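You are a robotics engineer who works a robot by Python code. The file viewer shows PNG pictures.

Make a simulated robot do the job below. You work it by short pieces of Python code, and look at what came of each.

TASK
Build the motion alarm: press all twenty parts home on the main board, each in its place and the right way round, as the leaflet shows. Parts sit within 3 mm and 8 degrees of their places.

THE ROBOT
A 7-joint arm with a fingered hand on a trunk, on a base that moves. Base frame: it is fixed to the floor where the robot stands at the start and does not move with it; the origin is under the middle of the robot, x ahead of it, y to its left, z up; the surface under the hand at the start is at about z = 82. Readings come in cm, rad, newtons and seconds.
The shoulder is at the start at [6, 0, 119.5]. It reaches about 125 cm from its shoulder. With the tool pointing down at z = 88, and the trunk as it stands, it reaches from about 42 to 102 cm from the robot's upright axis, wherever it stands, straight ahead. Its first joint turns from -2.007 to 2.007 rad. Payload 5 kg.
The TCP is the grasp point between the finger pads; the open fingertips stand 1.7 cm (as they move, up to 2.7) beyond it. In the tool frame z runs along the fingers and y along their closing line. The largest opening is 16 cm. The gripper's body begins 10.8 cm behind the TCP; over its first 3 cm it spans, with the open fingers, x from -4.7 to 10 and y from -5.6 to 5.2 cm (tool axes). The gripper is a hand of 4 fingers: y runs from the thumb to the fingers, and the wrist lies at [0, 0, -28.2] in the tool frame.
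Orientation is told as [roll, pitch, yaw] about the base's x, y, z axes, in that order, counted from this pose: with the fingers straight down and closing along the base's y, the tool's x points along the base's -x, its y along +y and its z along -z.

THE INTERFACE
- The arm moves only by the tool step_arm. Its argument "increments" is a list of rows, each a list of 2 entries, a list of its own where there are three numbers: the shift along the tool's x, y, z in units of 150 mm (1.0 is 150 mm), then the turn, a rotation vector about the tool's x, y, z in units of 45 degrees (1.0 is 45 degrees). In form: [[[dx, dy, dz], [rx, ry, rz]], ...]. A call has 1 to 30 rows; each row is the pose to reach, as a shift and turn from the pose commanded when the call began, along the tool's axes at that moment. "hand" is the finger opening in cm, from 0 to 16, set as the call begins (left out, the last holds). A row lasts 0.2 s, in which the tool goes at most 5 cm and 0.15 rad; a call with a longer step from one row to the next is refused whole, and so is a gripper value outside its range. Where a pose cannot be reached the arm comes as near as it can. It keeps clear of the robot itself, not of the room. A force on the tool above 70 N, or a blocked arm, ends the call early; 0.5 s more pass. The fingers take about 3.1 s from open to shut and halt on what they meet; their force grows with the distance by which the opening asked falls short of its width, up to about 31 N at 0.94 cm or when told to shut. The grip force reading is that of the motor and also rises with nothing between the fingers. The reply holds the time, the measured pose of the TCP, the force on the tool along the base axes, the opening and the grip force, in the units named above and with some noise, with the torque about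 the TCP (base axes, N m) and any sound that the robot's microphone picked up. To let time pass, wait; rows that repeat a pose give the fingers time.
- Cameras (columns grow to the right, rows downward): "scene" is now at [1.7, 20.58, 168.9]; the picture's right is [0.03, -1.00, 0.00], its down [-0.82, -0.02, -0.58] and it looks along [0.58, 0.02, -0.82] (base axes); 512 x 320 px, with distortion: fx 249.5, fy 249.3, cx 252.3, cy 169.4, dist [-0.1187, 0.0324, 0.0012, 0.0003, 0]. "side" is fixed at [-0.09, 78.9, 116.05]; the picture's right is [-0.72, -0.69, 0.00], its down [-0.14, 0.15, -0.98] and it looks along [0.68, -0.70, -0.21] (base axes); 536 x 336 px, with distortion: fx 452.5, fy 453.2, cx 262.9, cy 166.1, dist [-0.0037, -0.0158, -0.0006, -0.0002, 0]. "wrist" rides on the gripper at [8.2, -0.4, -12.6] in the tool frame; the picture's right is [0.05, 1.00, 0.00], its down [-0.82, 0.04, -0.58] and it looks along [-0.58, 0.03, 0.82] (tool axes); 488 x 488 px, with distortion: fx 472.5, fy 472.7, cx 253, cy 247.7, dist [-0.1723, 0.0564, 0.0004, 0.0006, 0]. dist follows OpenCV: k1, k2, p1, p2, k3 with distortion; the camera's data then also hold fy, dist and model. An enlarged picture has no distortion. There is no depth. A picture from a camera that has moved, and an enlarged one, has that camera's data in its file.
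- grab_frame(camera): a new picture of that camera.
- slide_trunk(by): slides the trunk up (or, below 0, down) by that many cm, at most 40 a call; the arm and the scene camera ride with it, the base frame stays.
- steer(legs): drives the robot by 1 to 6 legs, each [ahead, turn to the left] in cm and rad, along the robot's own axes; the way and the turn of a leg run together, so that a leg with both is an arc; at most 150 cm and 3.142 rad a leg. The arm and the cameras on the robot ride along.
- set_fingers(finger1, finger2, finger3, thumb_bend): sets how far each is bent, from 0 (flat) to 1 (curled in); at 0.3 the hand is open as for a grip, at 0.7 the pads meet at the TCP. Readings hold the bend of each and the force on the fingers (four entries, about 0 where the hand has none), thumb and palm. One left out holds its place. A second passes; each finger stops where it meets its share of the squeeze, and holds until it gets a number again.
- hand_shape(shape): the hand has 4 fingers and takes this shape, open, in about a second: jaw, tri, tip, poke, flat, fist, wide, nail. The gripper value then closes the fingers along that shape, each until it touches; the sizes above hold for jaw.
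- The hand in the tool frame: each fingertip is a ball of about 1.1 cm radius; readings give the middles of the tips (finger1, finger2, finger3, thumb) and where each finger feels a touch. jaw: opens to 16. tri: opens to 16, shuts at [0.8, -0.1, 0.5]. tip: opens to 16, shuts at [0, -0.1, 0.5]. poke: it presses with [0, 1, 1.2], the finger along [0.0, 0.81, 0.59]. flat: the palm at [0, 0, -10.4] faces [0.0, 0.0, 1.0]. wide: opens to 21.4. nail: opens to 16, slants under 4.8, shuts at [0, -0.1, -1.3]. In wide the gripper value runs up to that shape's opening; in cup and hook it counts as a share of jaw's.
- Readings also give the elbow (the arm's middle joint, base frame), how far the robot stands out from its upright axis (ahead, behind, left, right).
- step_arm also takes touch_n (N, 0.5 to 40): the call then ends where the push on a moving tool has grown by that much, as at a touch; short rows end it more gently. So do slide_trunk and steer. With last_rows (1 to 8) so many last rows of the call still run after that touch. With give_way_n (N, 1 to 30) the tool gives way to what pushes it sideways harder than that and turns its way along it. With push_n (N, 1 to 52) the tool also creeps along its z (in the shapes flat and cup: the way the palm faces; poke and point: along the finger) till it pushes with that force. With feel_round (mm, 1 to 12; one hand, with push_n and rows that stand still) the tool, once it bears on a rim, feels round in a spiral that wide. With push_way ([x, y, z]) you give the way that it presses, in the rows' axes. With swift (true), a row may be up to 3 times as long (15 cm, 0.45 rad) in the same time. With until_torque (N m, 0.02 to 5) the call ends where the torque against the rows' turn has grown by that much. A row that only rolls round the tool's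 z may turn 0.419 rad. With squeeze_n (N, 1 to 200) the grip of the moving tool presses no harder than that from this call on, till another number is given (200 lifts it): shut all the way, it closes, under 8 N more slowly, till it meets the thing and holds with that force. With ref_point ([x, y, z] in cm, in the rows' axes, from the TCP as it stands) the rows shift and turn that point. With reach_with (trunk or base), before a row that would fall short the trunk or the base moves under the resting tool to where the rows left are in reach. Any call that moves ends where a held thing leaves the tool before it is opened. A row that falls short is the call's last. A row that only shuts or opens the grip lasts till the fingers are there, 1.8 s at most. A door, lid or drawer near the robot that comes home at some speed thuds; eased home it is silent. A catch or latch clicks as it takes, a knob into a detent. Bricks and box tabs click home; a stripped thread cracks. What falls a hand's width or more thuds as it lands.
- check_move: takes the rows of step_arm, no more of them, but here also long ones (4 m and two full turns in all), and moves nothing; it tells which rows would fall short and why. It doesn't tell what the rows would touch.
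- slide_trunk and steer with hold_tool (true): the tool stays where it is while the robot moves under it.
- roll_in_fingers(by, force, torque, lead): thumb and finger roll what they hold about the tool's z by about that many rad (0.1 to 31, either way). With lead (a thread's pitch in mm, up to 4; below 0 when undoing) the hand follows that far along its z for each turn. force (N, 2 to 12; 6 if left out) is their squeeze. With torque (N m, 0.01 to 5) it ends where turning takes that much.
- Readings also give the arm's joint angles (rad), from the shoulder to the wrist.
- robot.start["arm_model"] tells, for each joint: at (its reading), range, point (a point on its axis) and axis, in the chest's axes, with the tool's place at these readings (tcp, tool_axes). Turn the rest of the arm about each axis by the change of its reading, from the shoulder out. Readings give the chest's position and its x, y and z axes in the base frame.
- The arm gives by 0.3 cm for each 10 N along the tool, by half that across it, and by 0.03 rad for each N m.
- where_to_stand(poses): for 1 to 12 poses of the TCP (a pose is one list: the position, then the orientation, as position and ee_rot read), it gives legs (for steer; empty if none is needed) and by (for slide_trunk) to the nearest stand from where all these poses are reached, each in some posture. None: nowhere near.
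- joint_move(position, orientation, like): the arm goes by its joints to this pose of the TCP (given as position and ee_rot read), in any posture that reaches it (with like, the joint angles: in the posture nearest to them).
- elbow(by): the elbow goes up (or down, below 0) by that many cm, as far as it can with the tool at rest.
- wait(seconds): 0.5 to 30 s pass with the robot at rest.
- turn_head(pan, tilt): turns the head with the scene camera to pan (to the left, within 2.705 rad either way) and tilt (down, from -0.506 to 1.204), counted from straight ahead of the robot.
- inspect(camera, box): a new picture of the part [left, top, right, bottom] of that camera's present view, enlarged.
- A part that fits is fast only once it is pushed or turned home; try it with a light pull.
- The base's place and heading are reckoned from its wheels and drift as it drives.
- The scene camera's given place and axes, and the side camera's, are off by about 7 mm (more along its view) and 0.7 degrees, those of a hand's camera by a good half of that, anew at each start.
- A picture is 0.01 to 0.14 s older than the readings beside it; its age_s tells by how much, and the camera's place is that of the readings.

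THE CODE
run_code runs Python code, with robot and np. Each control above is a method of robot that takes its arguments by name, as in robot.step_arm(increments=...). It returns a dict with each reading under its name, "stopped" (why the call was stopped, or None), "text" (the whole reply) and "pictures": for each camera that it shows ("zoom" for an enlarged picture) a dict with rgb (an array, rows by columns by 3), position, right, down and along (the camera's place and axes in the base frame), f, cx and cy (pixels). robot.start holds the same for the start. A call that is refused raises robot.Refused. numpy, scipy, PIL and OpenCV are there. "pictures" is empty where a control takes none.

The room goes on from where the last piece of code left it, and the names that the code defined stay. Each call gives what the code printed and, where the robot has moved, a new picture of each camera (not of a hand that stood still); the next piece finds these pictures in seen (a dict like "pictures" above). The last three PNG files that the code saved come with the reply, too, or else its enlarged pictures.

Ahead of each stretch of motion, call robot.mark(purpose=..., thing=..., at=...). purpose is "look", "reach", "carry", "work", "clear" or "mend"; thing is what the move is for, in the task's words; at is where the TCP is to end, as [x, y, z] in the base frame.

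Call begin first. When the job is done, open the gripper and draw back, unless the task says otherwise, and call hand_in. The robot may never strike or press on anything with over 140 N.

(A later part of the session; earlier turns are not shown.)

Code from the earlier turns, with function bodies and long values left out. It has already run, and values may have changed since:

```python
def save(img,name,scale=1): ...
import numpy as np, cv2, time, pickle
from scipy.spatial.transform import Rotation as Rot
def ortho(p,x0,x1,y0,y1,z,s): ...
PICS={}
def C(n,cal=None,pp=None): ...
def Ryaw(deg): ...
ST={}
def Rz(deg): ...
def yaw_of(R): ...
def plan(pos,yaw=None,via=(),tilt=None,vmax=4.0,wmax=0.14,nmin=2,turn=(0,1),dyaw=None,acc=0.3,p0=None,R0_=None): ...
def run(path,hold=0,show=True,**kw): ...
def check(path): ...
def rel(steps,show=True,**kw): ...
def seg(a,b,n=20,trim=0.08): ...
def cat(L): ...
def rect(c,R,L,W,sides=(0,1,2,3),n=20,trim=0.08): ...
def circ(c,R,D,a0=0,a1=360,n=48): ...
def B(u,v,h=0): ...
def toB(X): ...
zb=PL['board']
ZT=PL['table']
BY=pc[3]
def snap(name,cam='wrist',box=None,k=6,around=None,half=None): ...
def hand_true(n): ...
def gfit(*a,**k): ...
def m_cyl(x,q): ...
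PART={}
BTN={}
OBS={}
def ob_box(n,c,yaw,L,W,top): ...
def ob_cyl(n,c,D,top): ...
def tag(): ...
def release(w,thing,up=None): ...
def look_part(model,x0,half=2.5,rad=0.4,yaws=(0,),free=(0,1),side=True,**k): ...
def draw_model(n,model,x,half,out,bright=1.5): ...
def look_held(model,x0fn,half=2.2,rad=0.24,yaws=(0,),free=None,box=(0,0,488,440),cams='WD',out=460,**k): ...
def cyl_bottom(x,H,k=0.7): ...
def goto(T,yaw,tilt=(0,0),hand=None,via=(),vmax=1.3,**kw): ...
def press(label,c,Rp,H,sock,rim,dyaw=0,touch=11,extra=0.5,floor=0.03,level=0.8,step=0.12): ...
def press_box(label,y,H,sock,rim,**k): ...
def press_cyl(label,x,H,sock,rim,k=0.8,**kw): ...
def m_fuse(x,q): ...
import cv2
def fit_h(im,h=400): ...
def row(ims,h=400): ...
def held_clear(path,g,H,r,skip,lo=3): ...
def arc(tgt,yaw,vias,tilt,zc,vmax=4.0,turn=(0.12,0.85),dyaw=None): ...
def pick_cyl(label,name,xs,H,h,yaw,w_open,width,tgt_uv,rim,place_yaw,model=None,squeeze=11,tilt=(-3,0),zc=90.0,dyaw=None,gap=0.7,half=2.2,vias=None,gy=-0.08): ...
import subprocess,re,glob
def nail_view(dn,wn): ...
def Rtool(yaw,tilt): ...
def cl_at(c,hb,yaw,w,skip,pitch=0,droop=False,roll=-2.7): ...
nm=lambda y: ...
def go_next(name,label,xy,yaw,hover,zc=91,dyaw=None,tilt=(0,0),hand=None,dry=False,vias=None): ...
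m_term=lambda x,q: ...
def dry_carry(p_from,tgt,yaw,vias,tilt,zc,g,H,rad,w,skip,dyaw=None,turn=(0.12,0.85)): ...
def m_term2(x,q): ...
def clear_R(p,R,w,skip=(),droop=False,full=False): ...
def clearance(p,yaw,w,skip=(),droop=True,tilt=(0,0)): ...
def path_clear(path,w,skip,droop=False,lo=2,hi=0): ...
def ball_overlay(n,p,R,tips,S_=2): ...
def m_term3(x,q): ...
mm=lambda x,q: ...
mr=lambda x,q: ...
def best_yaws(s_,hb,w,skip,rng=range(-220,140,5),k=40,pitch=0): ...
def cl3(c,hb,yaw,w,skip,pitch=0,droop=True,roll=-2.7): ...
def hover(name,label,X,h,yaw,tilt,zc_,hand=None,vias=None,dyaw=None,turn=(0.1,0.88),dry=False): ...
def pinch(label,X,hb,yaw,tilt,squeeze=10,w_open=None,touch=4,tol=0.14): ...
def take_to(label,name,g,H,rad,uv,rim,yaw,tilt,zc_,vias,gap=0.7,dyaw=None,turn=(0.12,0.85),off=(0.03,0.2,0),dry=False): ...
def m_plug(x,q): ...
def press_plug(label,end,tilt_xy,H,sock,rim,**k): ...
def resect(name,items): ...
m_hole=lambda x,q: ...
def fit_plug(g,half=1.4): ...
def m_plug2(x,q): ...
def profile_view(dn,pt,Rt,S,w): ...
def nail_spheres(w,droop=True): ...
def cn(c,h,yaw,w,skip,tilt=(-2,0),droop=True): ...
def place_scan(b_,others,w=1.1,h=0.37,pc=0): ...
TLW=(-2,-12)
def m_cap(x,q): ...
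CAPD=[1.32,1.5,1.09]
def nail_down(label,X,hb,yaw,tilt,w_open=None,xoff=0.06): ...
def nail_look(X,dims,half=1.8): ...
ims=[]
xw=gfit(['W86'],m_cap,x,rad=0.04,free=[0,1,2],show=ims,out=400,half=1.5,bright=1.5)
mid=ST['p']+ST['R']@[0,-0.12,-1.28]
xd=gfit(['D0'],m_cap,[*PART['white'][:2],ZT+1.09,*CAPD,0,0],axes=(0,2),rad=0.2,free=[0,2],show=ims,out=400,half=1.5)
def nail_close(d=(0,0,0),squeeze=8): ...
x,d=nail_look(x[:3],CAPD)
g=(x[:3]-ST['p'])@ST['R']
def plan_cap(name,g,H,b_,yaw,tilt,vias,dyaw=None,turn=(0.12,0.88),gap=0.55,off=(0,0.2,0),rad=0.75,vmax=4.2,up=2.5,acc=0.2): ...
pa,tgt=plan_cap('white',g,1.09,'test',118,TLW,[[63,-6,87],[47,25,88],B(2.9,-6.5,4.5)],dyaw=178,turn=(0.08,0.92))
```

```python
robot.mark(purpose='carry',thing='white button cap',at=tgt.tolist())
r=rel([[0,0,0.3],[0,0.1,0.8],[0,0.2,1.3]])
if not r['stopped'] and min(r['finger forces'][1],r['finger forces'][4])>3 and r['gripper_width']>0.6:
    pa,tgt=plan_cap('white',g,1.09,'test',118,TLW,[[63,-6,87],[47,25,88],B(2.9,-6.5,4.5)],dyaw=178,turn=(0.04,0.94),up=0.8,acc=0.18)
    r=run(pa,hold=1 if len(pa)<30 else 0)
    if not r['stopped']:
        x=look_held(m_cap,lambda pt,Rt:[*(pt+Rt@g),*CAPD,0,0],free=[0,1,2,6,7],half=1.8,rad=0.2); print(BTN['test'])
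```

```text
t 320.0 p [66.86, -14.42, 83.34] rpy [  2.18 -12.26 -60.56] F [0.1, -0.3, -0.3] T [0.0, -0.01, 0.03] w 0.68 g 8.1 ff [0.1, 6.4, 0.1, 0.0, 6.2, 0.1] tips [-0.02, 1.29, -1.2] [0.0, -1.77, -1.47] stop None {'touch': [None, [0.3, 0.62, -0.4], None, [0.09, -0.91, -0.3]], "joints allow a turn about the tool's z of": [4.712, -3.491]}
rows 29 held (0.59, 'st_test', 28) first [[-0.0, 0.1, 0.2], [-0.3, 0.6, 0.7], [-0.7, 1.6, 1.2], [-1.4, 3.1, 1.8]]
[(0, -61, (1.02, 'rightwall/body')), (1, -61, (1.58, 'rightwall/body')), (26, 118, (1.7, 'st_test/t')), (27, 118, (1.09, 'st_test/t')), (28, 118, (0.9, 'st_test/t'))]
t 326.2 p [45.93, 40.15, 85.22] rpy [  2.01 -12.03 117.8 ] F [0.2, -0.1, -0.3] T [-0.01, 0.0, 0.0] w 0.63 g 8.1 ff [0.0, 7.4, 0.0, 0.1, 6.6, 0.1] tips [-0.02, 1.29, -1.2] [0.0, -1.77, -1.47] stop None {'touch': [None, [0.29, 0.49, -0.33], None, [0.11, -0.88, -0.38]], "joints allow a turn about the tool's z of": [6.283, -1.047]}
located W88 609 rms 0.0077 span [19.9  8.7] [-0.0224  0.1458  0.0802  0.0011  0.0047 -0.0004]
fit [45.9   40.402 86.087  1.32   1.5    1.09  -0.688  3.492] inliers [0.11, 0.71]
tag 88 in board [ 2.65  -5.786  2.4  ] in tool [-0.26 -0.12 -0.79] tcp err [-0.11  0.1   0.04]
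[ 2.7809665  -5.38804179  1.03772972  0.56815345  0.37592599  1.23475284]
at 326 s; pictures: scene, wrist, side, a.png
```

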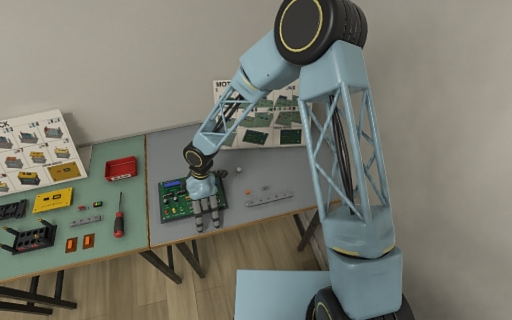

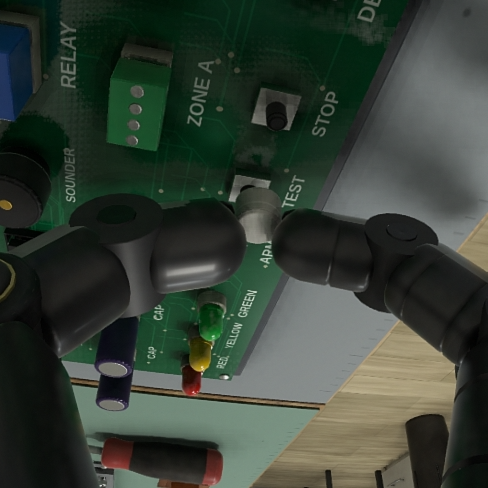

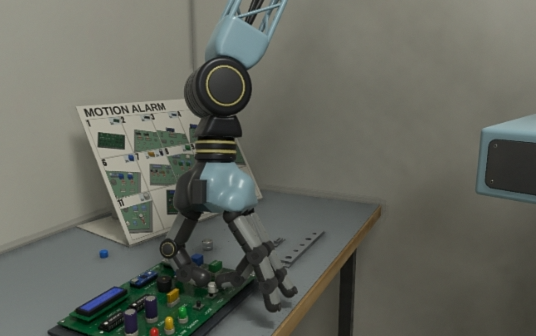

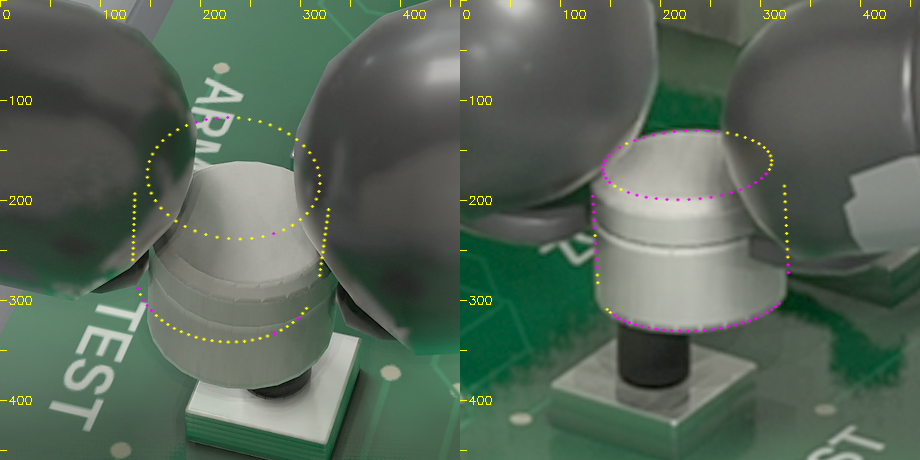

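```python
pt,Rt=hand_true('W88'); ims=[]
x=gfit(['W88','D88'],m_cap,[*(pt+Rt@np.array([0.1,-0.15,-0.6])),*CAPD,0,0],axes=(0,1,2),rad=0.28,free=[0,1,2,6,7],show=ims,out=520,bright=1.6,half=1.6)
print(toB(x[:3]).round(3),((x[:3]-pt)@Rt).round(2),'bottom',toB(cyl_bottom(x,1.09,1)).round(3))
def m_btn(x,q):
    c=np.array(x[:3]); R=Rz(BY); return cat([rect(c,R,1.235,1.235)])
for b_ in ('test','stop'): ims.append(draw_model('W88',m_btn,B(*BTN[b_][:2],0.376),1.3,520))
save(row(ims,450),'a.png')
```

```text
fit [46.176 40.206 85.91   1.32   1.5    1.09  -2.315  2.937] inliers [0.54, 0.57]
[ 2.918 -5.579  2.223] [ 0.07 -0.27 -0.69] bottom [ 2.944 -5.645  1.135]
at 326 s; pictures: a.png
```

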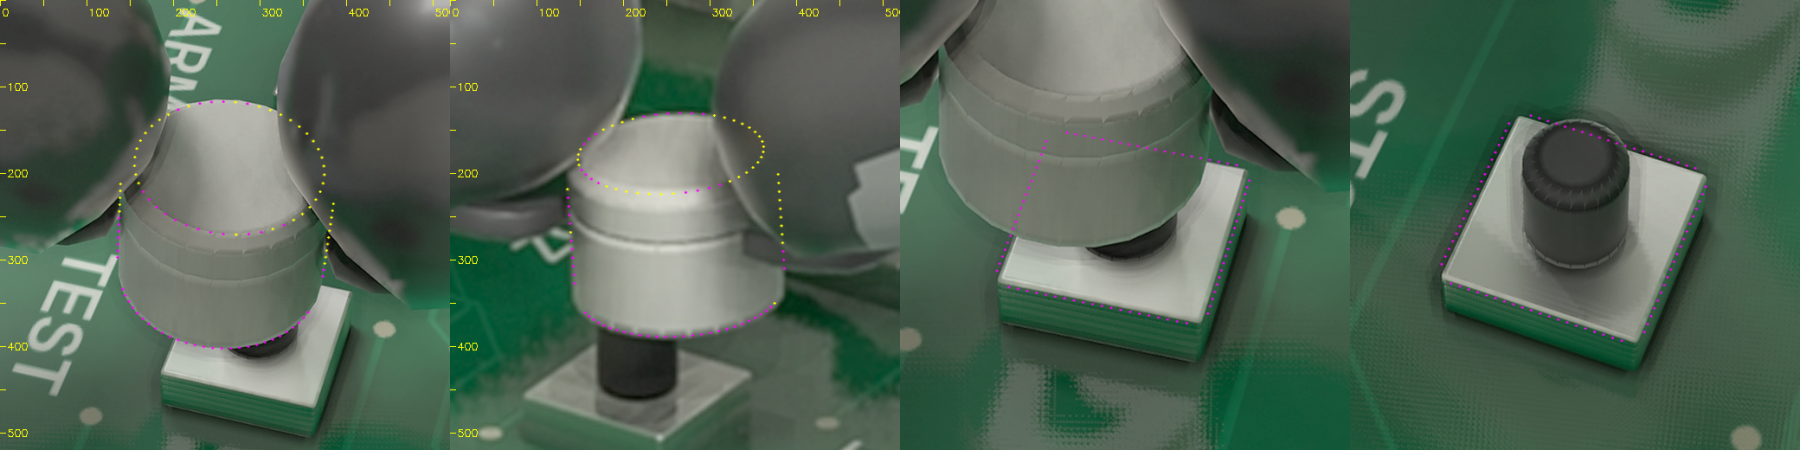

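```python
def press_cap(label,x,H,b_,touch=11,extra=0.55,k=0.8,seat=0.4,step=0.12):
    ax=Rot.from_euler('xy',np.array(x[6:8]),degrees=True).as_matrix()[:,2]; bottom=np.array(x[:3])-ax*H; rv=np.cross(ax,[0,0,1.])*k
    d=B(*BTN[b_][:2])-bottom; d[2]=0; hb=bottom[2]-zb; free=hb-1.04-0.15; total=hb-seat+extra
    print('shift',d[:2].round(2),'free',round(free,2),'to seat',round(hb-seat,2))
    p0=ST['p']; Rs=ST['R']; zs=[free*0.4,free*0.8,free] if free>0.1 else [free,free,free]; gs=[0.7,1,1]
    while zs[-1]<total-1e-6: zs.append(min(total,zs[-1]+step)); gs.append(1)
    path=[]
    for z,g_ in zip(zs,gs):
        Q=Rot.from_rotvec(rv*g_).as_matrix(); path.append((bottom+Q@(p0-bottom)+d*g_-[0,0,z],Q@Rs))
    robot.mark(purpose='work',thing=label,at=(path[-1][0]+[0,0,extra]).tolist())
    r=run(path,touch_n=touch); print('sank',round(p0[2]-ST['p'][2],2),'heard',r.get('heard'))
    t=tag(); snap('D'+t,'side',around=B(*BTN[b_][:2],1.2),half=3); save(np.clip(C('D'+t)['rgb']*1.3,0,255).astype(np.uint8),'a.png'); return r
r=press_cap('white button cap',x,1.09,'test',k=0.6)
```

```text
shift [0.2  0.23] free -0.05 to seat 0.74
t 329.8 p [45.96, 40.42, 84.49] rpy [ -0.23 -12.2  118.37] F [-0.6, -1.7, 2.4] T [0.0, -0.03, 0.0] w 0.77 g 8.1 ff [0.0, 8.5, 0.0, 0.1, 7.5, 0.0] tips [-0.02, 1.29, -1.2] [0.0, -1.77, -1.47] stop stopped in row 15: the force on the tool changed by as much as was asked; the commanded pose now lies on the row's line, as far along as the tool got {'touch': [None, [0.31, 0.45, -0.28], None, [0.05, -0.91, -0.42]], "joints allow a turn about the tool's z of": [6.283, -1.047], 'heard': 'snap', 'stopped in row 15': "the force on the tool changed by as much as was asked; the commanded pose now lies on the row's line, as far along as the tool got"}
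sank 0.73 heard snap
at 330 s; pictures: scene, wrist, side, a.png
```

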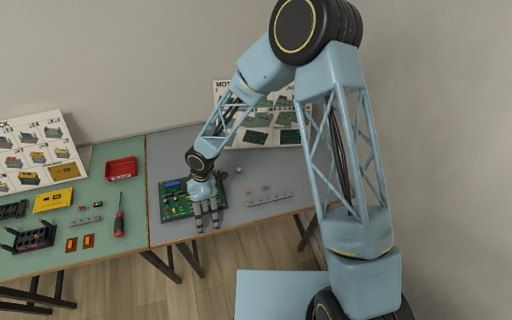

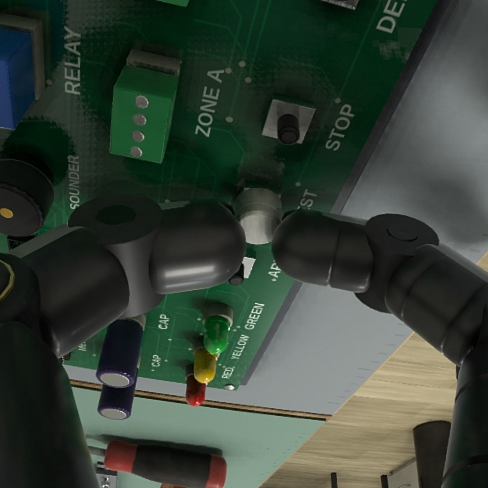

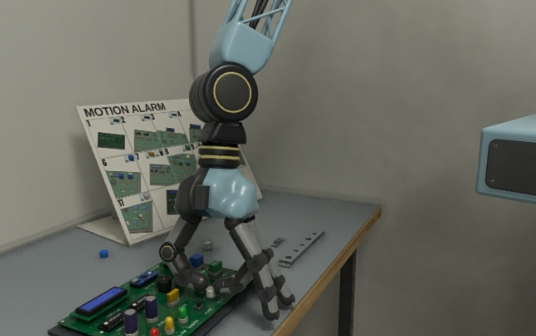

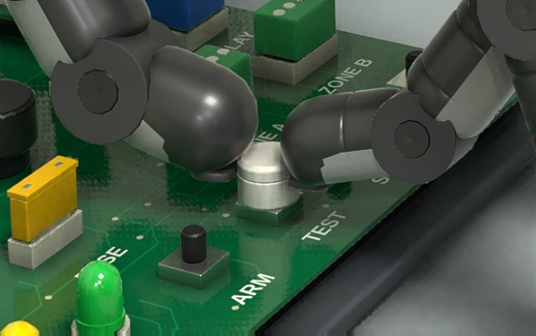

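```python
release(2.05,'white button cap'); print(ST['r'].get('touch'))
ob_cyl('white',B(*BTN['test'][:2]),1.5,zb+1.5)
def cn3(c,h,yaw,w,skip,tilt=(-2,0),droop=True):
    R=Rtool(yaw,tilt); return clear_R(np.array([c[0],c[1],h])-R@[0,-0.15,-0.0],R,w,skip,droop,True)[:2]
for yw in (55,60,65,70,75,80,85,90,100,110):
    print(yw,[cn3(PART['blue'],ZT+0.1,yw,2.3,['blue'],(-2,pc),False) for pc in (0,-8)], cn3(PART['blue'],ZT+2.7,yw,2.3,['blue'],(-2,0),False)[0])
for yw in (150,153,156,159,162,165):
    print(yw,[cn3(B(*BTN['stop'][:2]),zb+0.7,yw,0.9,['s_stop','st_stop'],(-2,pc))[0] for pc in (-8,0,8)],[cn3(B(*BTN['stop'][:2]),zb+0.8,yw,1.9,['s_stop','st_stop'],(-2,pc))[0] for pc in (0,)])
```

```text
released 331.3 [46.1, 40.36, 84.37] [0.0, 0.1, 0.1, 0.1, 0.1, 0.0] 2.05 None
None
55 [[(-0.28, 'leaflet/t'), (2.21, 'mat/s')], [(-1.09, 'leaflet/t'), (1.95, 'mat/s')]] (-0.7, 'leaflet/t')
60 [[(0.23, 'leaflet/t'), (1.59, 'mat/s')], [(-0.7, 'leaflet/t'), (1.31, 'mat/s')]] (-0.09, 'leaflet/t')
65 [[(0.76, 'leaflet/t'), (1.06, 'mat/s')], [(-0.22, 'leaflet/t'), (0.77, 'mat/s')]] (0.53, 'leaflet/t')
70 [[(0.64, 'mat/s'), (1.21, 'board/s')], [(0.28, 'leaflet/t'), (0.32, 'mat/s')]] (1.11, 'leaflet/t')
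75 [[(0.33, 'mat/s'), (0.82, 'board/s')], [(-0.03, 'mat/s'), (0.67, 'board/s')]] (1.62, 'leaflet/t')
80 [[(0.12, 'mat/s'), (0.52, 'board/s')], [(-0.27, 'mat/s'), (0.37, 'board/s')]] (2.09, 'pir/s')
85 [[(0.01, 'mat/s'), (0.31, 'board/s')], [(-0.4, 'mat/s'), (0.18, 'board/s')]] (1.56, 'pir2/s')
90 [[(-0.04, 'mat/s'), (0.2, 'board/s')], [(-0.46, 'mat/s'), (0.08, 'board/s')]] (1.22, 'pir2/s')
100 [[(-0.01, 'mat/s'), (0.26, 'board/s')], [(-0.4, 'mat/s'), (0.17, 'board/s')]] (1.73, 'pir3/s')
110 [[(0.05, 'mat/s'), (0.38, 'board/s')], [(-0.02, 'mat/s'), (0.13, 'leaflet/cam')]] (1.77, 'pir3/s')
150 [(-0.07, 'tA/t'), (0.16, 'tA/t'), (0.22, 'white/t')] [(0.13, 'tA/t')]
153 [(0.06, 'tA/t'), (0.29, 'tA/t'), (0.13, 'white/t')] [(0.27, 'tA/t')]
156 [(0.19, 'tA/t'), (0.23, 'white/t'), (0.03, 'white/t')] [(0.2, 'white/t')]
159 [(0.31, 'tA/t'), (0.13, 'white/t'), (-0.06, 'white/t')] [(0.1, 'white/t')]
162 [(0.21, 'white/t'), (0.04, 'white/t'), (-0.14, 'white/t')] [(0.01, 'white/t')]
165 [(0.12, 'white/t'), (-0.05, 'white/t'), (-0.22, 'white/t')] [(-0.08, 'white/t')]
at 331 s; pictures: scene, wrist, side
```

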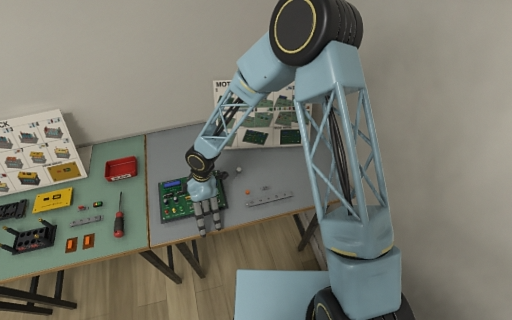

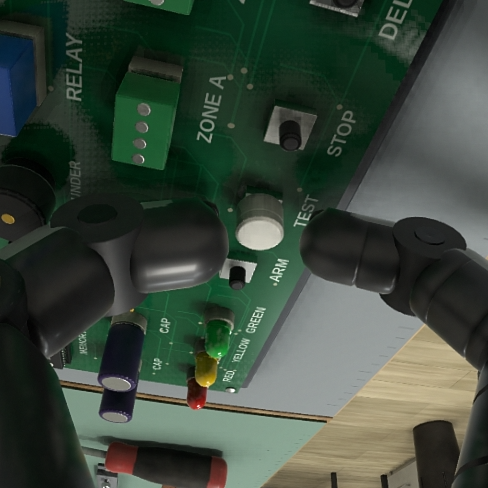

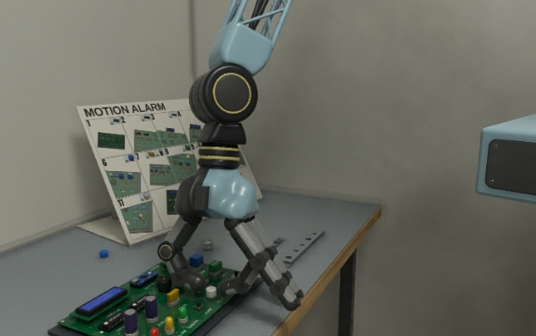

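```python
def nail_hover(name,label,X,h,yaw,tilt,vias,up=3.5,dyaw=None,turn=(0.15,0.85),hand=None,lim=0.45):
    R=Rtool(yaw,tilt); tgt=np.array([X[0],X[1],ZT+h])-R@[0,-0.12,0]; p0=ST['p']
    pa=plan(tgt,yaw,via=[[p0[0],p0[1],p0[2]+up]]+[list(v) for v in vias],tilt=tilt,dyaw=dyaw,turn=turn,vmax=4.3,wmax=0.147,acc=0.25)
    w=hand or ST['r']['gripper_width']; cs=[clear_R(p_,R_,w,[name]) for p_,R_ in pa]; print('rows',len(pa),'first',cs[:3],'min',min(cs[2:]))
    if min(cs[2:])[0]<lim: print('not run',cs); return None
    robot.mark(purpose='reach',thing=label,at=tgt.tolist())
    return run(pa,hold=1 if len(pa)<30 else 0,**({} if hand is None else {'hand':hand}))
XB=np.array([*PART['blue'][:2],ZT+1.09])
r=nail_hover('blue','blue button cap',XB+[-0.1,0.1,0],2.5,69,(-2,0),[[62,43,89.5],[74.6,42.6,88.5]],up=5,hand=2.45)
if r and not r['stopped']:
    xs=look_part(m_cap,[*XB,*CAPD,0,0],half=1.8,rad=0.5,free=(0,1))
    ims=[]; xw=gfit([[k for k in PICS if k[0]=='W'][-1]],m_cap,xs,rad=0.04,free=[0,1,2],show=ims,out=400,half=1.5); print('by size',(xw[:3]-xs[:3]).round(2))
```

```text
rows 12 first [(0.66, 'white/t'), (1.55, 'white/f'), (3.38, 'white/f')] min (1.05, 'leaflet/t')
t 334.2 p [74.8, 42.09, 84.6] rpy [ 2.18  0.17 69.33] F [-0.5, -0.4, 0.2] T [-0.01, -0.02, 0.04] w 2.41 g 0.0 ff [0.0, 0.0, 0.0, 0.0, 0.1, 0.0] tips [0.04, 2.31, -1.06] [-0.04, -2.54, -1.43] stop None {"joints allow a turn about the tool's z of": [5.76, -1.222]}
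fit [75.207 41.971 83.182  1.32   1.5    1.09   0.     0.   ] inliers [0.82]
in tool [-0.04 -0.48  1.4 ] vs map [0.13 0.09 0.  ]
fit [75.202 41.951 83.237  1.32   1.5    1.09   0.     0.   ] inliers [0.69]
by size [-0.01 -0.02  0.05]
at 334 s; pictures: scene, wrist, side, a.png
```

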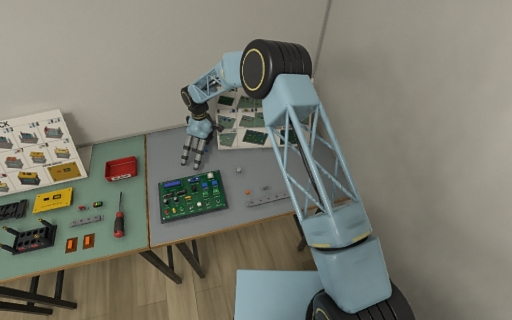

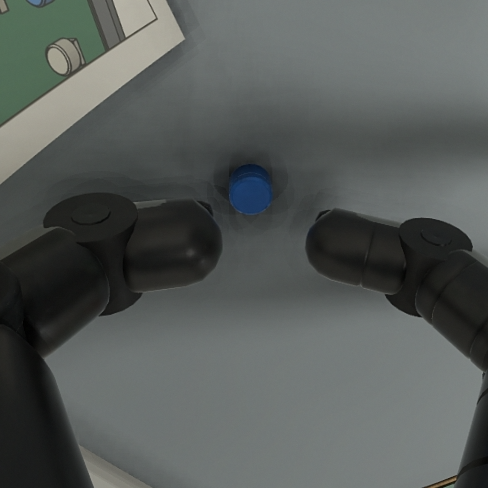

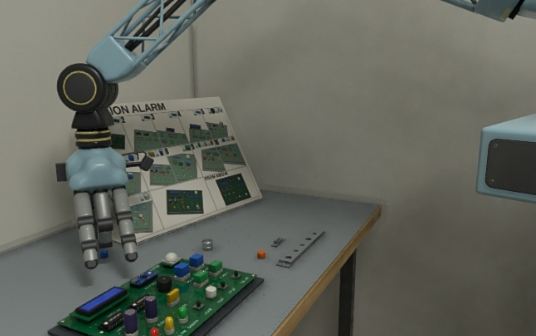

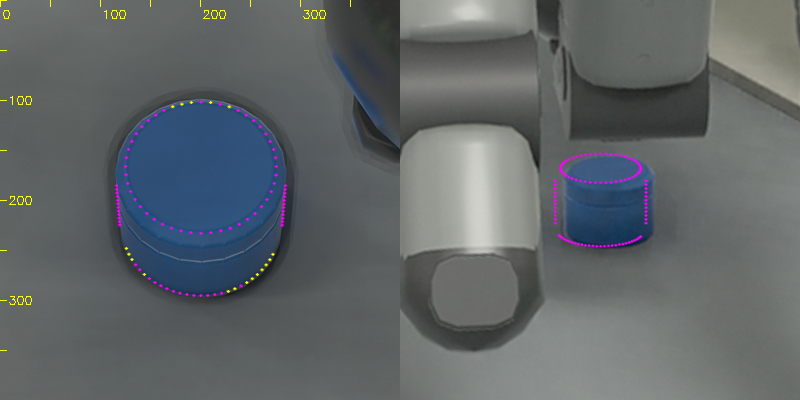

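```python
T=nail_down('blue button cap',xs,1.33,69,(-2,0),xoff=0.03)
x,d=nail_look(xs[:3],CAPD)
```

```text
t 335.7 TCP h 0.02 short by [0.   0.05 0.04] in tool [-0.05  0.02 -0.04] [0.0, 0.0, 0.0, 0.0, 0.0, 0.1] [0.2, 0.0, 0.2] None
fit [75.131 41.829 83.182  1.32   1.5    1.09   0.     0.   ] inliers [0.82]
part top from the pads middle (level axes) [0.08 0.03 0.2 ]
at 336 s; pictures: scene, wrist, side, a.png
```

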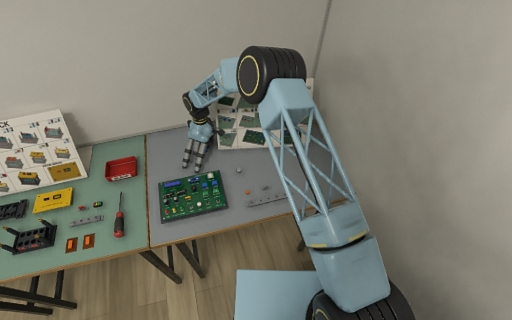

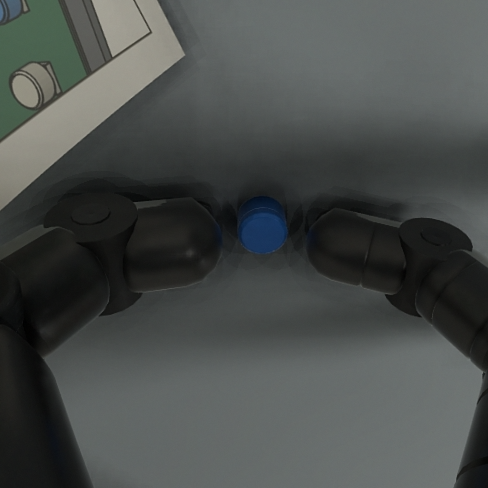

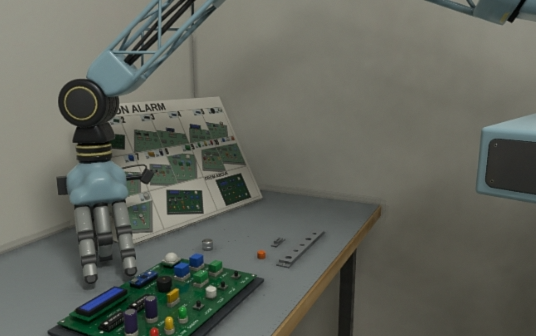

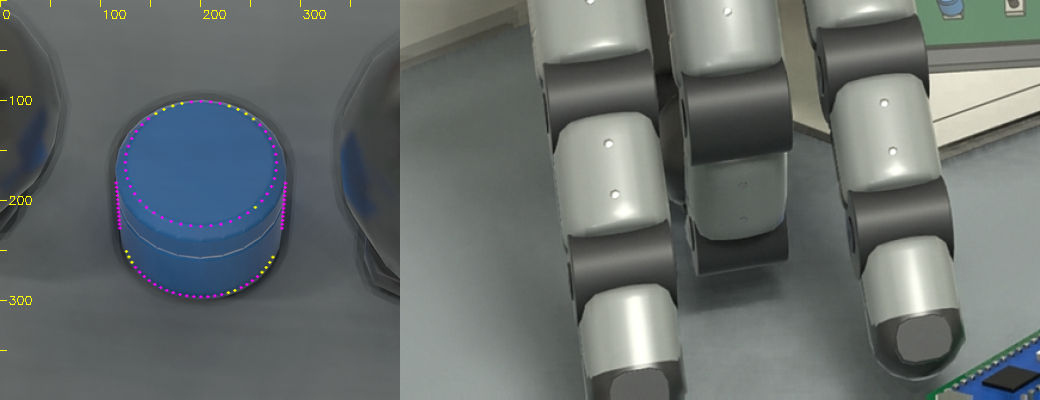

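```python
ok=nail_close(Ryaw(69)[:,0]*0.08+[0,0,-0.04],8)
g=np.array([0.02,-0.22,-0.69])
pa,tgt=plan_cap('blue',g,1.09,'stop',154,(-2,0),[[72,42.5,89.5],[55,39,90],B(6.1,-5.7,5.3)],dyaw=85,turn=(0.3,0.85),up=3.5,acc=0.25,gap=0.55,off=(-0.1,0.1,0))
mc=min(clear_R(p_,R_,1.0,['blue'],i>2)[0] for i,(p_,R_) in enumerate(pa))
if ok and mc>0.4:
    robot.mark(purpose='carry',thing='blue button cap',at=tgt.tolist()); r=run(pa,hold=1)
    if not r['stopped']:
        x=look_held(m_cap,lambda pt,Rt:[*(pt+Rt@g),*CAPD,0,0],free=[0,1,2,6,7],half=1.6,rad=0.32); print(BTN['stop'],'bottom',toB(cyl_bottom(x,1.09,1)).round(3))
```

```text
t 337.4 p [75.06, 41.95, 82.06] rpy [ 2.01 -0.11 68.75] F [-1.6, -0.2, 3.4] T [0.06, 0.35, -0.01] w 0.94 g 4.4 ff [1.6, 5.0, 1.3, 0.1, 4.6, 0.0] tips [-0.04, 1.48, -1.18] [0.03, -1.76, -1.39] stop None {'touch': [[3.01, 11.06, 0.54], [0.15, 0.65, -0.99], [-3.04, 11.02, 0.44], [0.15, -0.93, -0.82]], "joints allow a turn about the tool's z of": [5.76, -1.222]}
rows 25 held (0.59, 'st_stop', 24) first [[-0.0, 0.0, 0.2], [-0.0, 0.0, 0.6], [-0.1, 0.0, 1.4], [-0.2, 0.0, 2.4]]
[(0, 69, (0.84, 'mat/s')), (1, 69, (1.1, 'mat/s')), (2, 69, (1.28, 'leaflet/t')), (3, 69, (1.13, 'leaflet/t')), (4, 69, (1.08, 'leaflet/t')), (5, 69, (1.37, 'leaflet/t')), (22, 154, (1.56, 'tA/t')), (23, 154, (1.18, 'tA/t')), (24, 154, (1.06, 'tA/t'))]
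t 343.0 p [47.07, 37.02, 85.55] rpy [  1.83  -0.23 153.84] F [-0.6, -0.8, 0.0] T [0.0, 0.03, -0.01] w 0.54 g 8.7 ff [0.0, 6.4, 0.0, 0.0, 7.9, 0.1] tips [-0.06, 1.29, -1.16] [0.03, -1.76, -1.39] stop None {'touch': [None, [0.17, 0.52, -0.25], None, [0.08, -0.9, -0.38]], "joints allow a turn about the tool's z of": [6.283, -0.524]}
located W92 382 rms 0.009 span [18.  10.7] [-0.1339 -0.0918 -0.1348 -0.0009  0.0056  0.0018]
fit [47.413 37.138 86.419  1.32   1.5    1.09  -2.364 -0.705] inliers [0.37, 0.25]
tag 92 in board [ 6.212 -5.284  2.733] in tool [ 0.11 -0.17 -0.81] tcp err [ 0.15 -0.01  0.06]
[ 5.97561366 -5.39293007  1.04059067  0.56731209  0.37566192  1.23489698] bottom [ 6.259 -5.284  1.644]
at 343 s; pictures: scene, wrist, side, a.png
```

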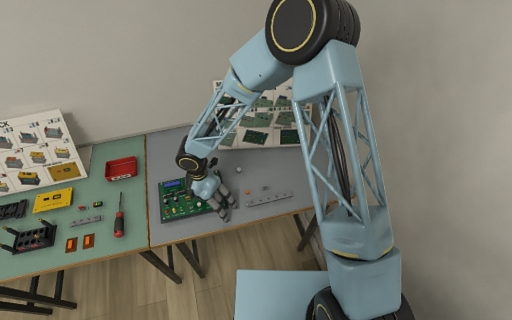

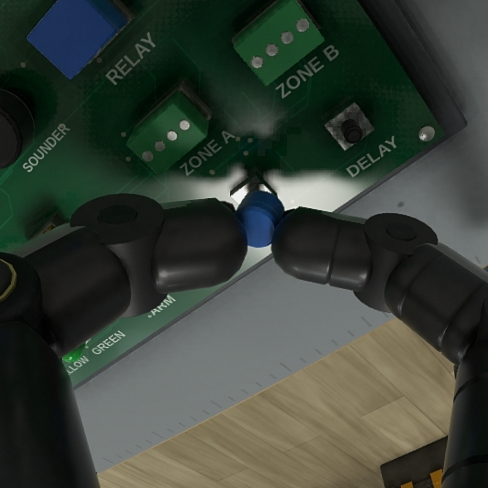

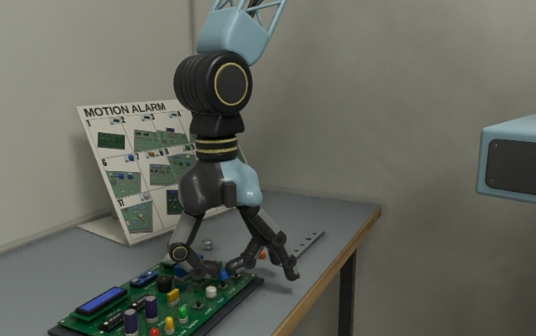

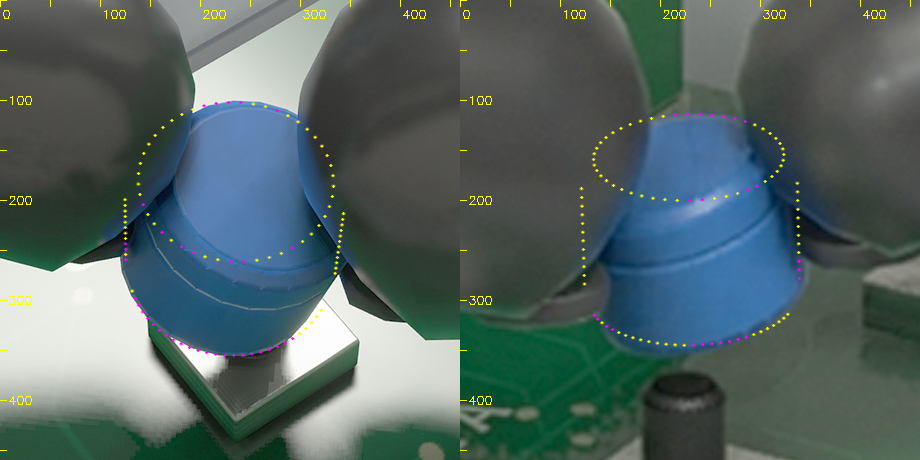

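```python
def m_cap2(x,q):
    c=np.array(x[:3]); R=Rot.from_euler('xy',x[6:8],degrees=True).as_matrix(); ax=R[:,2]
    d=q['position']-c; h=d-ax*(d@ax); L=np.linalg.norm(h); h/=L; s=np.cross(ax,h); Rq=np.stack([h,s,ax],1); r=x[4]/2; k=min(0.9,r/L)
    o=[circ(c,Rq,x[3],-55,55,20),circ(c,Rq,x[3],150,210,12),circ(c-ax*x[5],Rq,x[4]-0.04,-72,72,32),circ(c-ax*(x[8] if len(x)>8 else GRV),Rq,x[4]-0.02,-60,60,24)]
    for sg in (1,-1):
        e=r*(h*k+sg*s*np.sqrt(1-k*k)); o.append(seg(c+e-ax*0.55,c+e-ax*(x[5]-0.05),8))
    return cat(o)
ims=[]; xg=gfit(['W91'],m_cap2,[75.131,41.829,83.182,*CAPD,0,0,0.4],rad=0.03,free=[0,1,8],show=ims,out=300,half=1.3); GRV=xg[8]
pt,Rt=hand_true('W92'); out_=[]
import io,contextlib
for tx,ty in ((0,0),(-15,0),(-15,-8),(-15,8),(-20,-8),(-10,-10),(15,0)):
    im_=[]; buf=io.StringIO()
    with contextlib.redirect_stdout(buf): xx=gfit(['W92','D92'],m_cap2,[*x[:3],*CAPD,tx,ty],axes=(0,1,2),rad=0.2,free=[0,1,2,6,7],show=im_,out=520,bright=1.8,half=1.5)
    sc=sum(float(v) for v in re.findall(r'inliers \[(.*)\]',buf.getvalue())[0].split(',')); out_.append((sc,xx,im_)); print((tx,ty),buf.getvalue().strip())
sc,x,im_=max(out_,key=lambda a:a[0]); print(toB(x[:3]).round(3),((x[:3]-pt)@Rt).round(2),'bottom',toB(cyl_bottom(x,1.09,1)).round(3)); save(row(im_+ims,520),'a.png')
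```

```text
fit [75.131 41.83  83.182  1.32   1.5    1.09   0.     0.     0.408] inliers [0.9]
(0, 0) fit [47.427 37.164 86.418  1.32   1.5    1.09  -4.243  0.491] inliers [0.5, 0.38]
(-15, 0) fit [ 47.48   37.315  86.378   1.32    1.5     1.09  -15.715   5.029] inliers [0.76, 0.44]
(-15, -8) fit [ 47.41   37.274  86.441   1.32    1.5     1.09  -13.685  -3.554] inliers [0.47, 0.37]
(-15, 8) fit [ 47.505  37.314  86.395   1.32    1.5     1.09  -15.975   6.379] inliers [0.76, 0.45]
(-20, -8) fit [ 47.391  37.286  86.451   1.32    1.5     1.09  -14.286  -6.199] inliers [0.41, 0.38]
(-10, -10) fit [ 47.303  37.246  86.354   1.32    1.5     1.09  -10.012  -8.771] inliers [0.43, 0.33]
(15, 0) fit [47.341 36.903 86.204  1.32   1.5    1.09  14.092  2.416] inliers [0.46, 0.39]
[ 6.071 -5.145  2.708] [ 0.12 -0.37 -0.8 ] bottom [ 6.324 -5.344  1.667]
at 343 s; pictures: a.png
```

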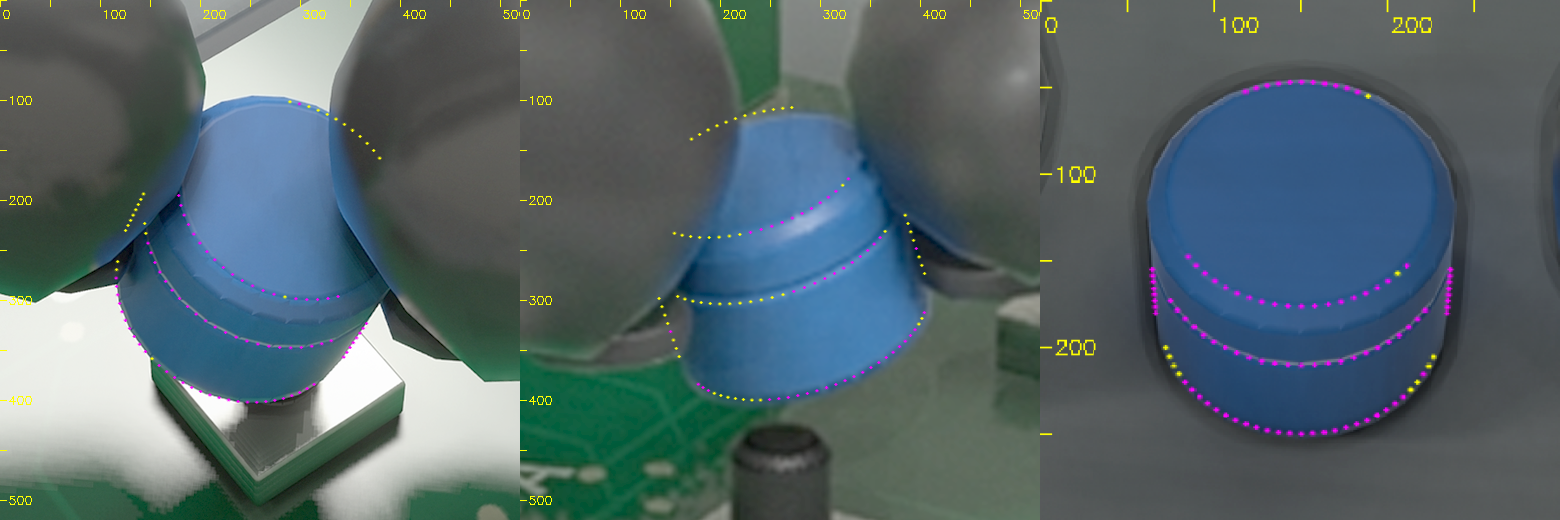

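```python
def m_stem(x,q): return m_cyl([*x[:3],0.4,0.567,0.66,0,0],q)
ims=[]
for b_ in ('stop','delay'):
    ims.append(draw_model('W92',m_btn,B(*BTN[b_][:2],0.376),1.2,400))
ims.append(draw_model('W92',m_stem,B(*BTN['delay'][:3]),1.2,400)); ims.append(draw_model('D92',m_stem,B(*BTN['stop'][:3]),1.2,400))
save(row(ims,400),'a.png')
xb=gfit(['W92'],m_btn,list(B(*BTN['stop'][:2],0.376)),rad=0.06,free=[0,1]); print(toB(xb[:3]).round(3))
xb=gfit(['W92'],m_btn,list(B(*BTN['delay'][:2],0.376)),rad=0.06,free=[0,1]); print(toB(xb[:3]).round(3))
for rl in (2,4,6): print(rl,cn3(B(*BTN['stop'][:2]),zb+0.75,154,0.8,['s_stop','st_stop'],(rl,0),True))
```

```text
fit [47.196 37.339 84.063] inliers [0.65]
[ 5.957 -5.434  0.376]
fit [48.406 33.46  84.063] inliers [0.9]
[10.02  -5.4    0.376]
2 [(0.41, 'white/t'), (0.47, 'tA/t')]
4 [(0.45, 'white/t'), (0.53, 'tA/t')]
6 [(0.5, 'white/t'), (0.56, 'mat/s')]
at 343 s; pictures: a.png
```

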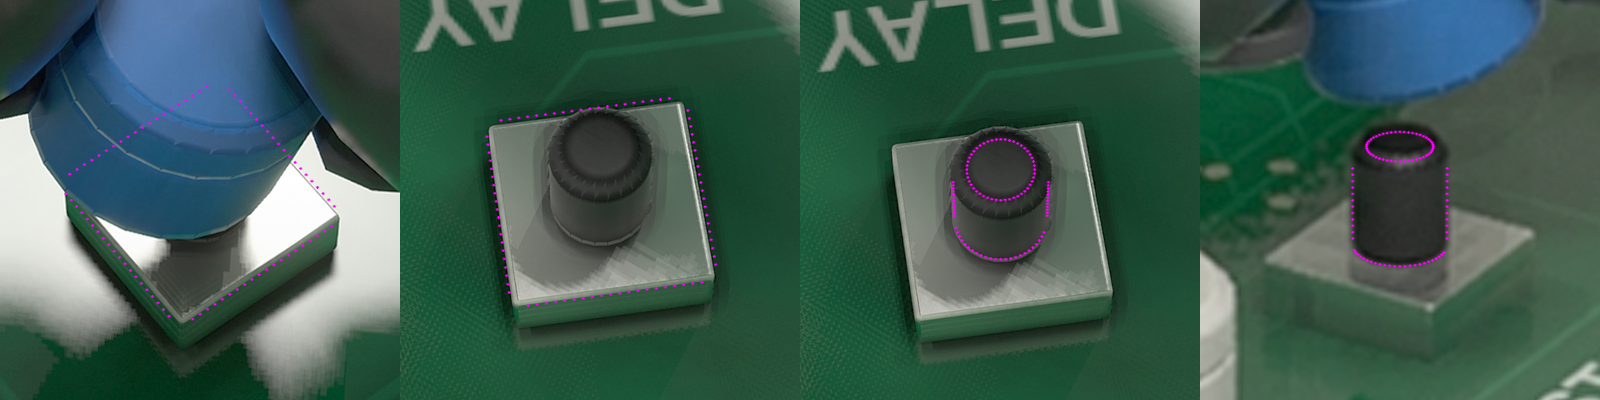

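```python
r=press_cap('blue button cap',x,1.09,'stop',k=0.4,touch=12,extra=0.6)
```

```text
shift [-0.15  0.32] free 0.48 to seat 1.27
t 346.9 p [46.91, 37.19, 84.24] rpy [ -4.64  -0.29 153.84] F [-0.3, -2.0, 3.3] T [-0.02, 0.04, -0.03] w 0.68 g 7.9 ff [0.2, 8.1, 0.0, 0.0, 7.2, 0.0] tips [-0.06, 1.29, -1.16] [0.02, -1.7, -1.48] stop stopped in row 15: the force on the tool changed by as much as was asked; the commanded pose now lies on the row's line, as far along as the tool got {'touch': [None, [0.18, 0.5, -0.58], None, [0.19, -0.86, -0.45]], "joints allow a turn about the tool's z of": [6.283, -0.524], 'heard': 'snap', 'stopped in row 15': "the force on the tool changed by as much as was asked; the commanded pose now lies on the row's line, as far along as the tool got"}
sank 1.31 heard snap
at 347 s; pictures: scene, wrist, side, a.png
```

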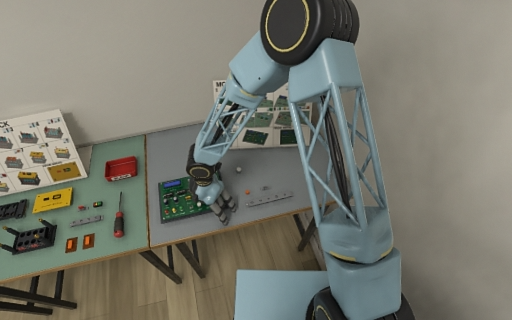

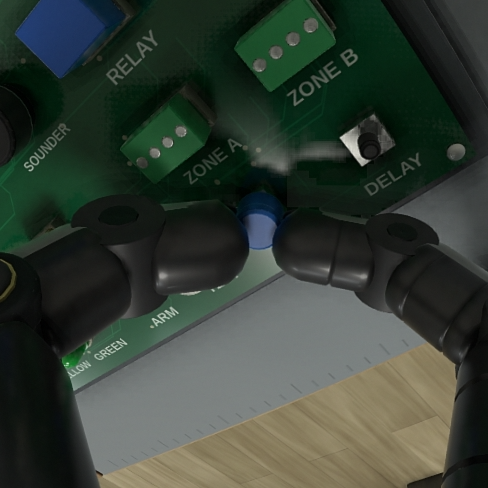

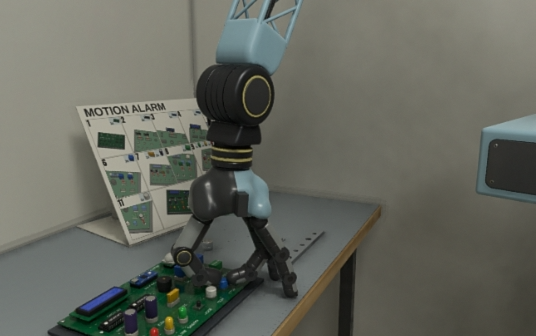

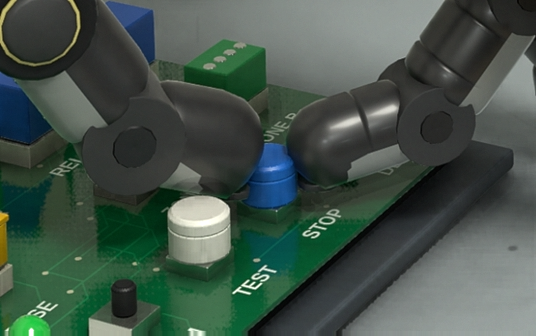

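```python
release(2.0,'blue button cap'); print(ST['r'].get('touch'))
ob_cyl('blue',B(*BTN['stop'][:2]),1.5,zb+1.5)
print(OBS['fusestand'],OBS['rack'],OBS['tray'])
for yw in (50,55,60,65,70,75,80,90,110,130,140,145,150,155,160):
    print(yw,cn3(PART['orange'],ZT+0.05,yw,2.3,['orange'],(-2,0),False),cn3(PART['orange'],ZT+0.05,yw,1.0,['orange'],(-2,0),False)[0])
for yw in (62,65,68,71,74): print(yw,cn3(B(*BTN['arm'][:2]),zb+0.6,yw,0.8,['s_arm','st_arm']),cn3(B(*BTN['arm'][:2]),zb+0.7,yw,2.0,['s_arm','st_arm'],droop=False)[0])
o_=ortho(C('S0'),40,70,8,36,ZT,25)
for k_ in ('rack','fusestand'):
    _,c_,yw,L_,W_,top=OBS[k_]; R2=Rz(yw)[:2,:2]; P4=np.array([c_+R2@np.array([a*L_/2,b*W_/2]) for a,b in ((1,1),(1,-1),(-1,-1),(-1,1))])
    cv2.polylines(o_,[np.stack([(36-P4[:,1])*25,(70-P4[:,0])*25],1).astype(np.int32)],True,(255,0,255),1)
save(o_,'a.png')
```

```text
released 348.6 [46.95, 37.24, 84.22] [0.0, 0.0, 0.0, 0.0, 0.0, 0.1] 2.04 None
None
('b', array([55.8613143 , 15.00913474]), np.float64(-73.14833999863627), 2.4, 1.1, np.float64(83.04217578639108)) ('b', array([50.5913987 , 14.06090268]), np.float64(-73.14833999863627), 20, 2.4, np.float64(82.87217578639108)) ('b', array([63. , 78.5]), np.float64(-73.14833999863627), 15, 13, np.float64(87.09217578639108))
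50 [(-0.76, 'board/s'), (-0.16, 'mat/s')] (-0.76, 'board/s')
55 [(-0.24, 'board/s'), (-0.16, 'mat/s')] (-0.24, 'board/s')
60 [(0.16, 'mat/s'), (0.49, 'rack/f')] (0.16, 'mat/s')
65 [(0.3, 'rack/f'), (0.92, 'mat/s')] (0.48, 'rack/f')
70 [(0.19, 'rack/f'), (1.38, 'mat/s')] (0.37, 'rack/f')
75 [(0.13, 'rack/f'), (1.69, 'mat/s')] (0.3, 'rack/f')
80 [(0.06, 'rack/f'), (2.21, 'mat/s')] (0.25, 'rack/f')
90 [(-0.03, 'rack/f'), (3.56, 'mat/s')] (0.15, 'rack/f')
110 [(-0.07, 'rack/f'), (3.15, 'knob/t')] (0.11, 'rack/f')
130 [(0.01, 'rack/f'), (3.78, 'knob/t')] (0.2, 'rack/f')
140 [(0.14, 'rack/f'), (4.21, 'fusestand/f')] (0.32, 'rack/f')
145 [(0.22, 'rack/f'), (3.88, 'fusestand/f')] (0.4, 'rack/f')
150 [(0.26, 'rack/s'), (3.51, 'fusestand/f')] (0.26, 'rack/s')
155 [(0.06, 'rack/s'), (3.13, 'fusestand/f')] (0.06, 'rack/s')
160 [(0.06, 'rack/s'), (2.61, 'fusestand/s')] (0.06, 'rack/s')
62 [(0.25, 'mat/s'), (0.34, 'white/t')] (0.31, 'white/t')
65 [(0.44, 'white/t'), (0.57, 'mat/s')] (0.42, 'white/t')
68 [(0.54, 'white/t'), (0.67, 'fuse/t')] (0.53, 'white/t')
71 [(0.52, 'fuse/t'), (0.62, 'white/t')] (0.5, 'fuse/t')
74 [(0.37, 'fuse/t'), (0.7, 'white/t')] (0.34, 'fuse/t')
at 349 s; pictures: scene, wrist, side, a.png
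```

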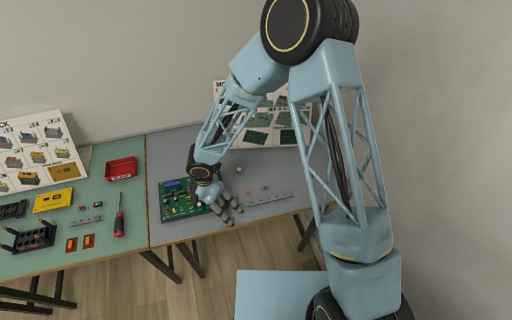

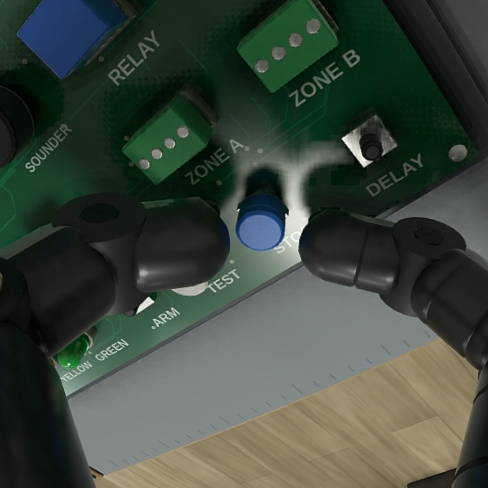

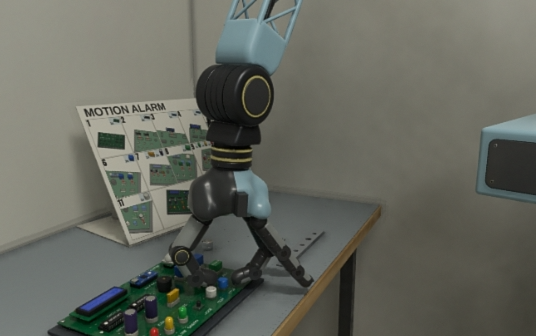

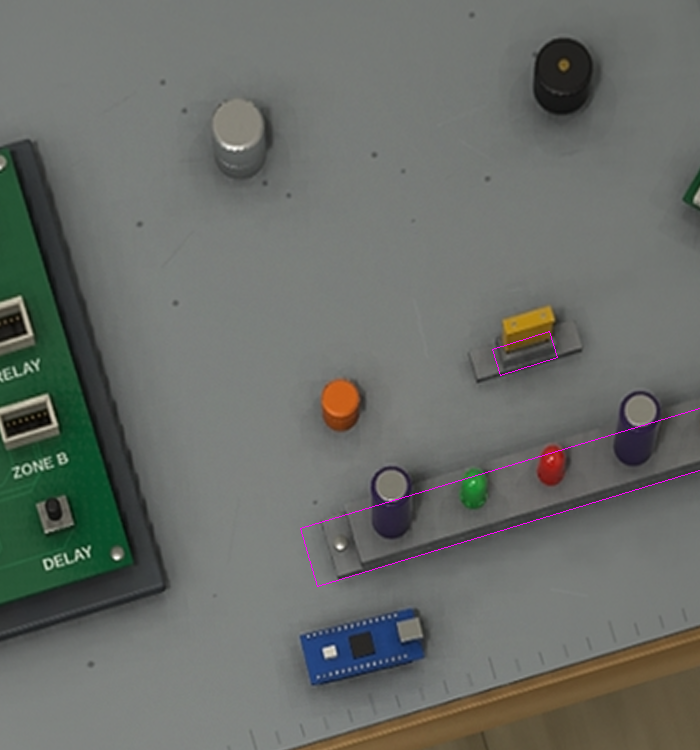

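```python
ud=B(1,0)-B(0,0); ob_box('rack',np.array([*PART['red'][:2],0])+ud*0.1,BY,17.0,2.4,82.872); ob_box('racktab',np.array([*PART['red'][:2],0])+ud*0.1,BY,19.2,2.4,ZT+0.4)
XO=np.array([53.49,22.41,ZT+1.09])
print(cn3(XO,ZT+0.05,68,2.3,['orange'],(-2,0),False))
r=nail_hover('orange','orange button cap',XO,2.5,68,(-2,0),[[53.2,23,88.2]],up=4.5,hand=2.45,dyaw=-86,turn=(0.12,0.9))
if r and not r['stopped']:
    xs=look_part(m_cap,[*XO,*CAPD,0,0],half=1.8,rad=0.5,free=(0,1))
```

```text
[(0.62, 'racktab/f'), (0.73, 'rack/f')]
rows 18 first [(0.17, 'white/t'), (0.5, 'white/t'), (1.01, 'blue/t')] min (1.01, 'blue/t')
t 352.6 p [53.54, 22.42, 84.52] rpy [ 2.18 -0.52 68.53] F [-0.3, -0.4, 0.9] T [-0.04, 0.0, 0.01] w 2.38 g 0.0 ff [0.1, 0.0, 0.0, 0.0, 0.1, 0.0] tips [0.01, 2.32, -1.2] [-0.1, -2.44, -1.38] stop None {"joints allow a turn about the tool's z of": [6.283, -1.745]}
fit [53.638 22.278 83.182  1.32   1.5    1.09   0.     0.   ] inliers [0.78]
in tool [ 0.11 -0.19  1.33] vs map [ 0.15 -0.13  0.  ]
at 353 s; pictures: scene, wrist, side, a.png
```

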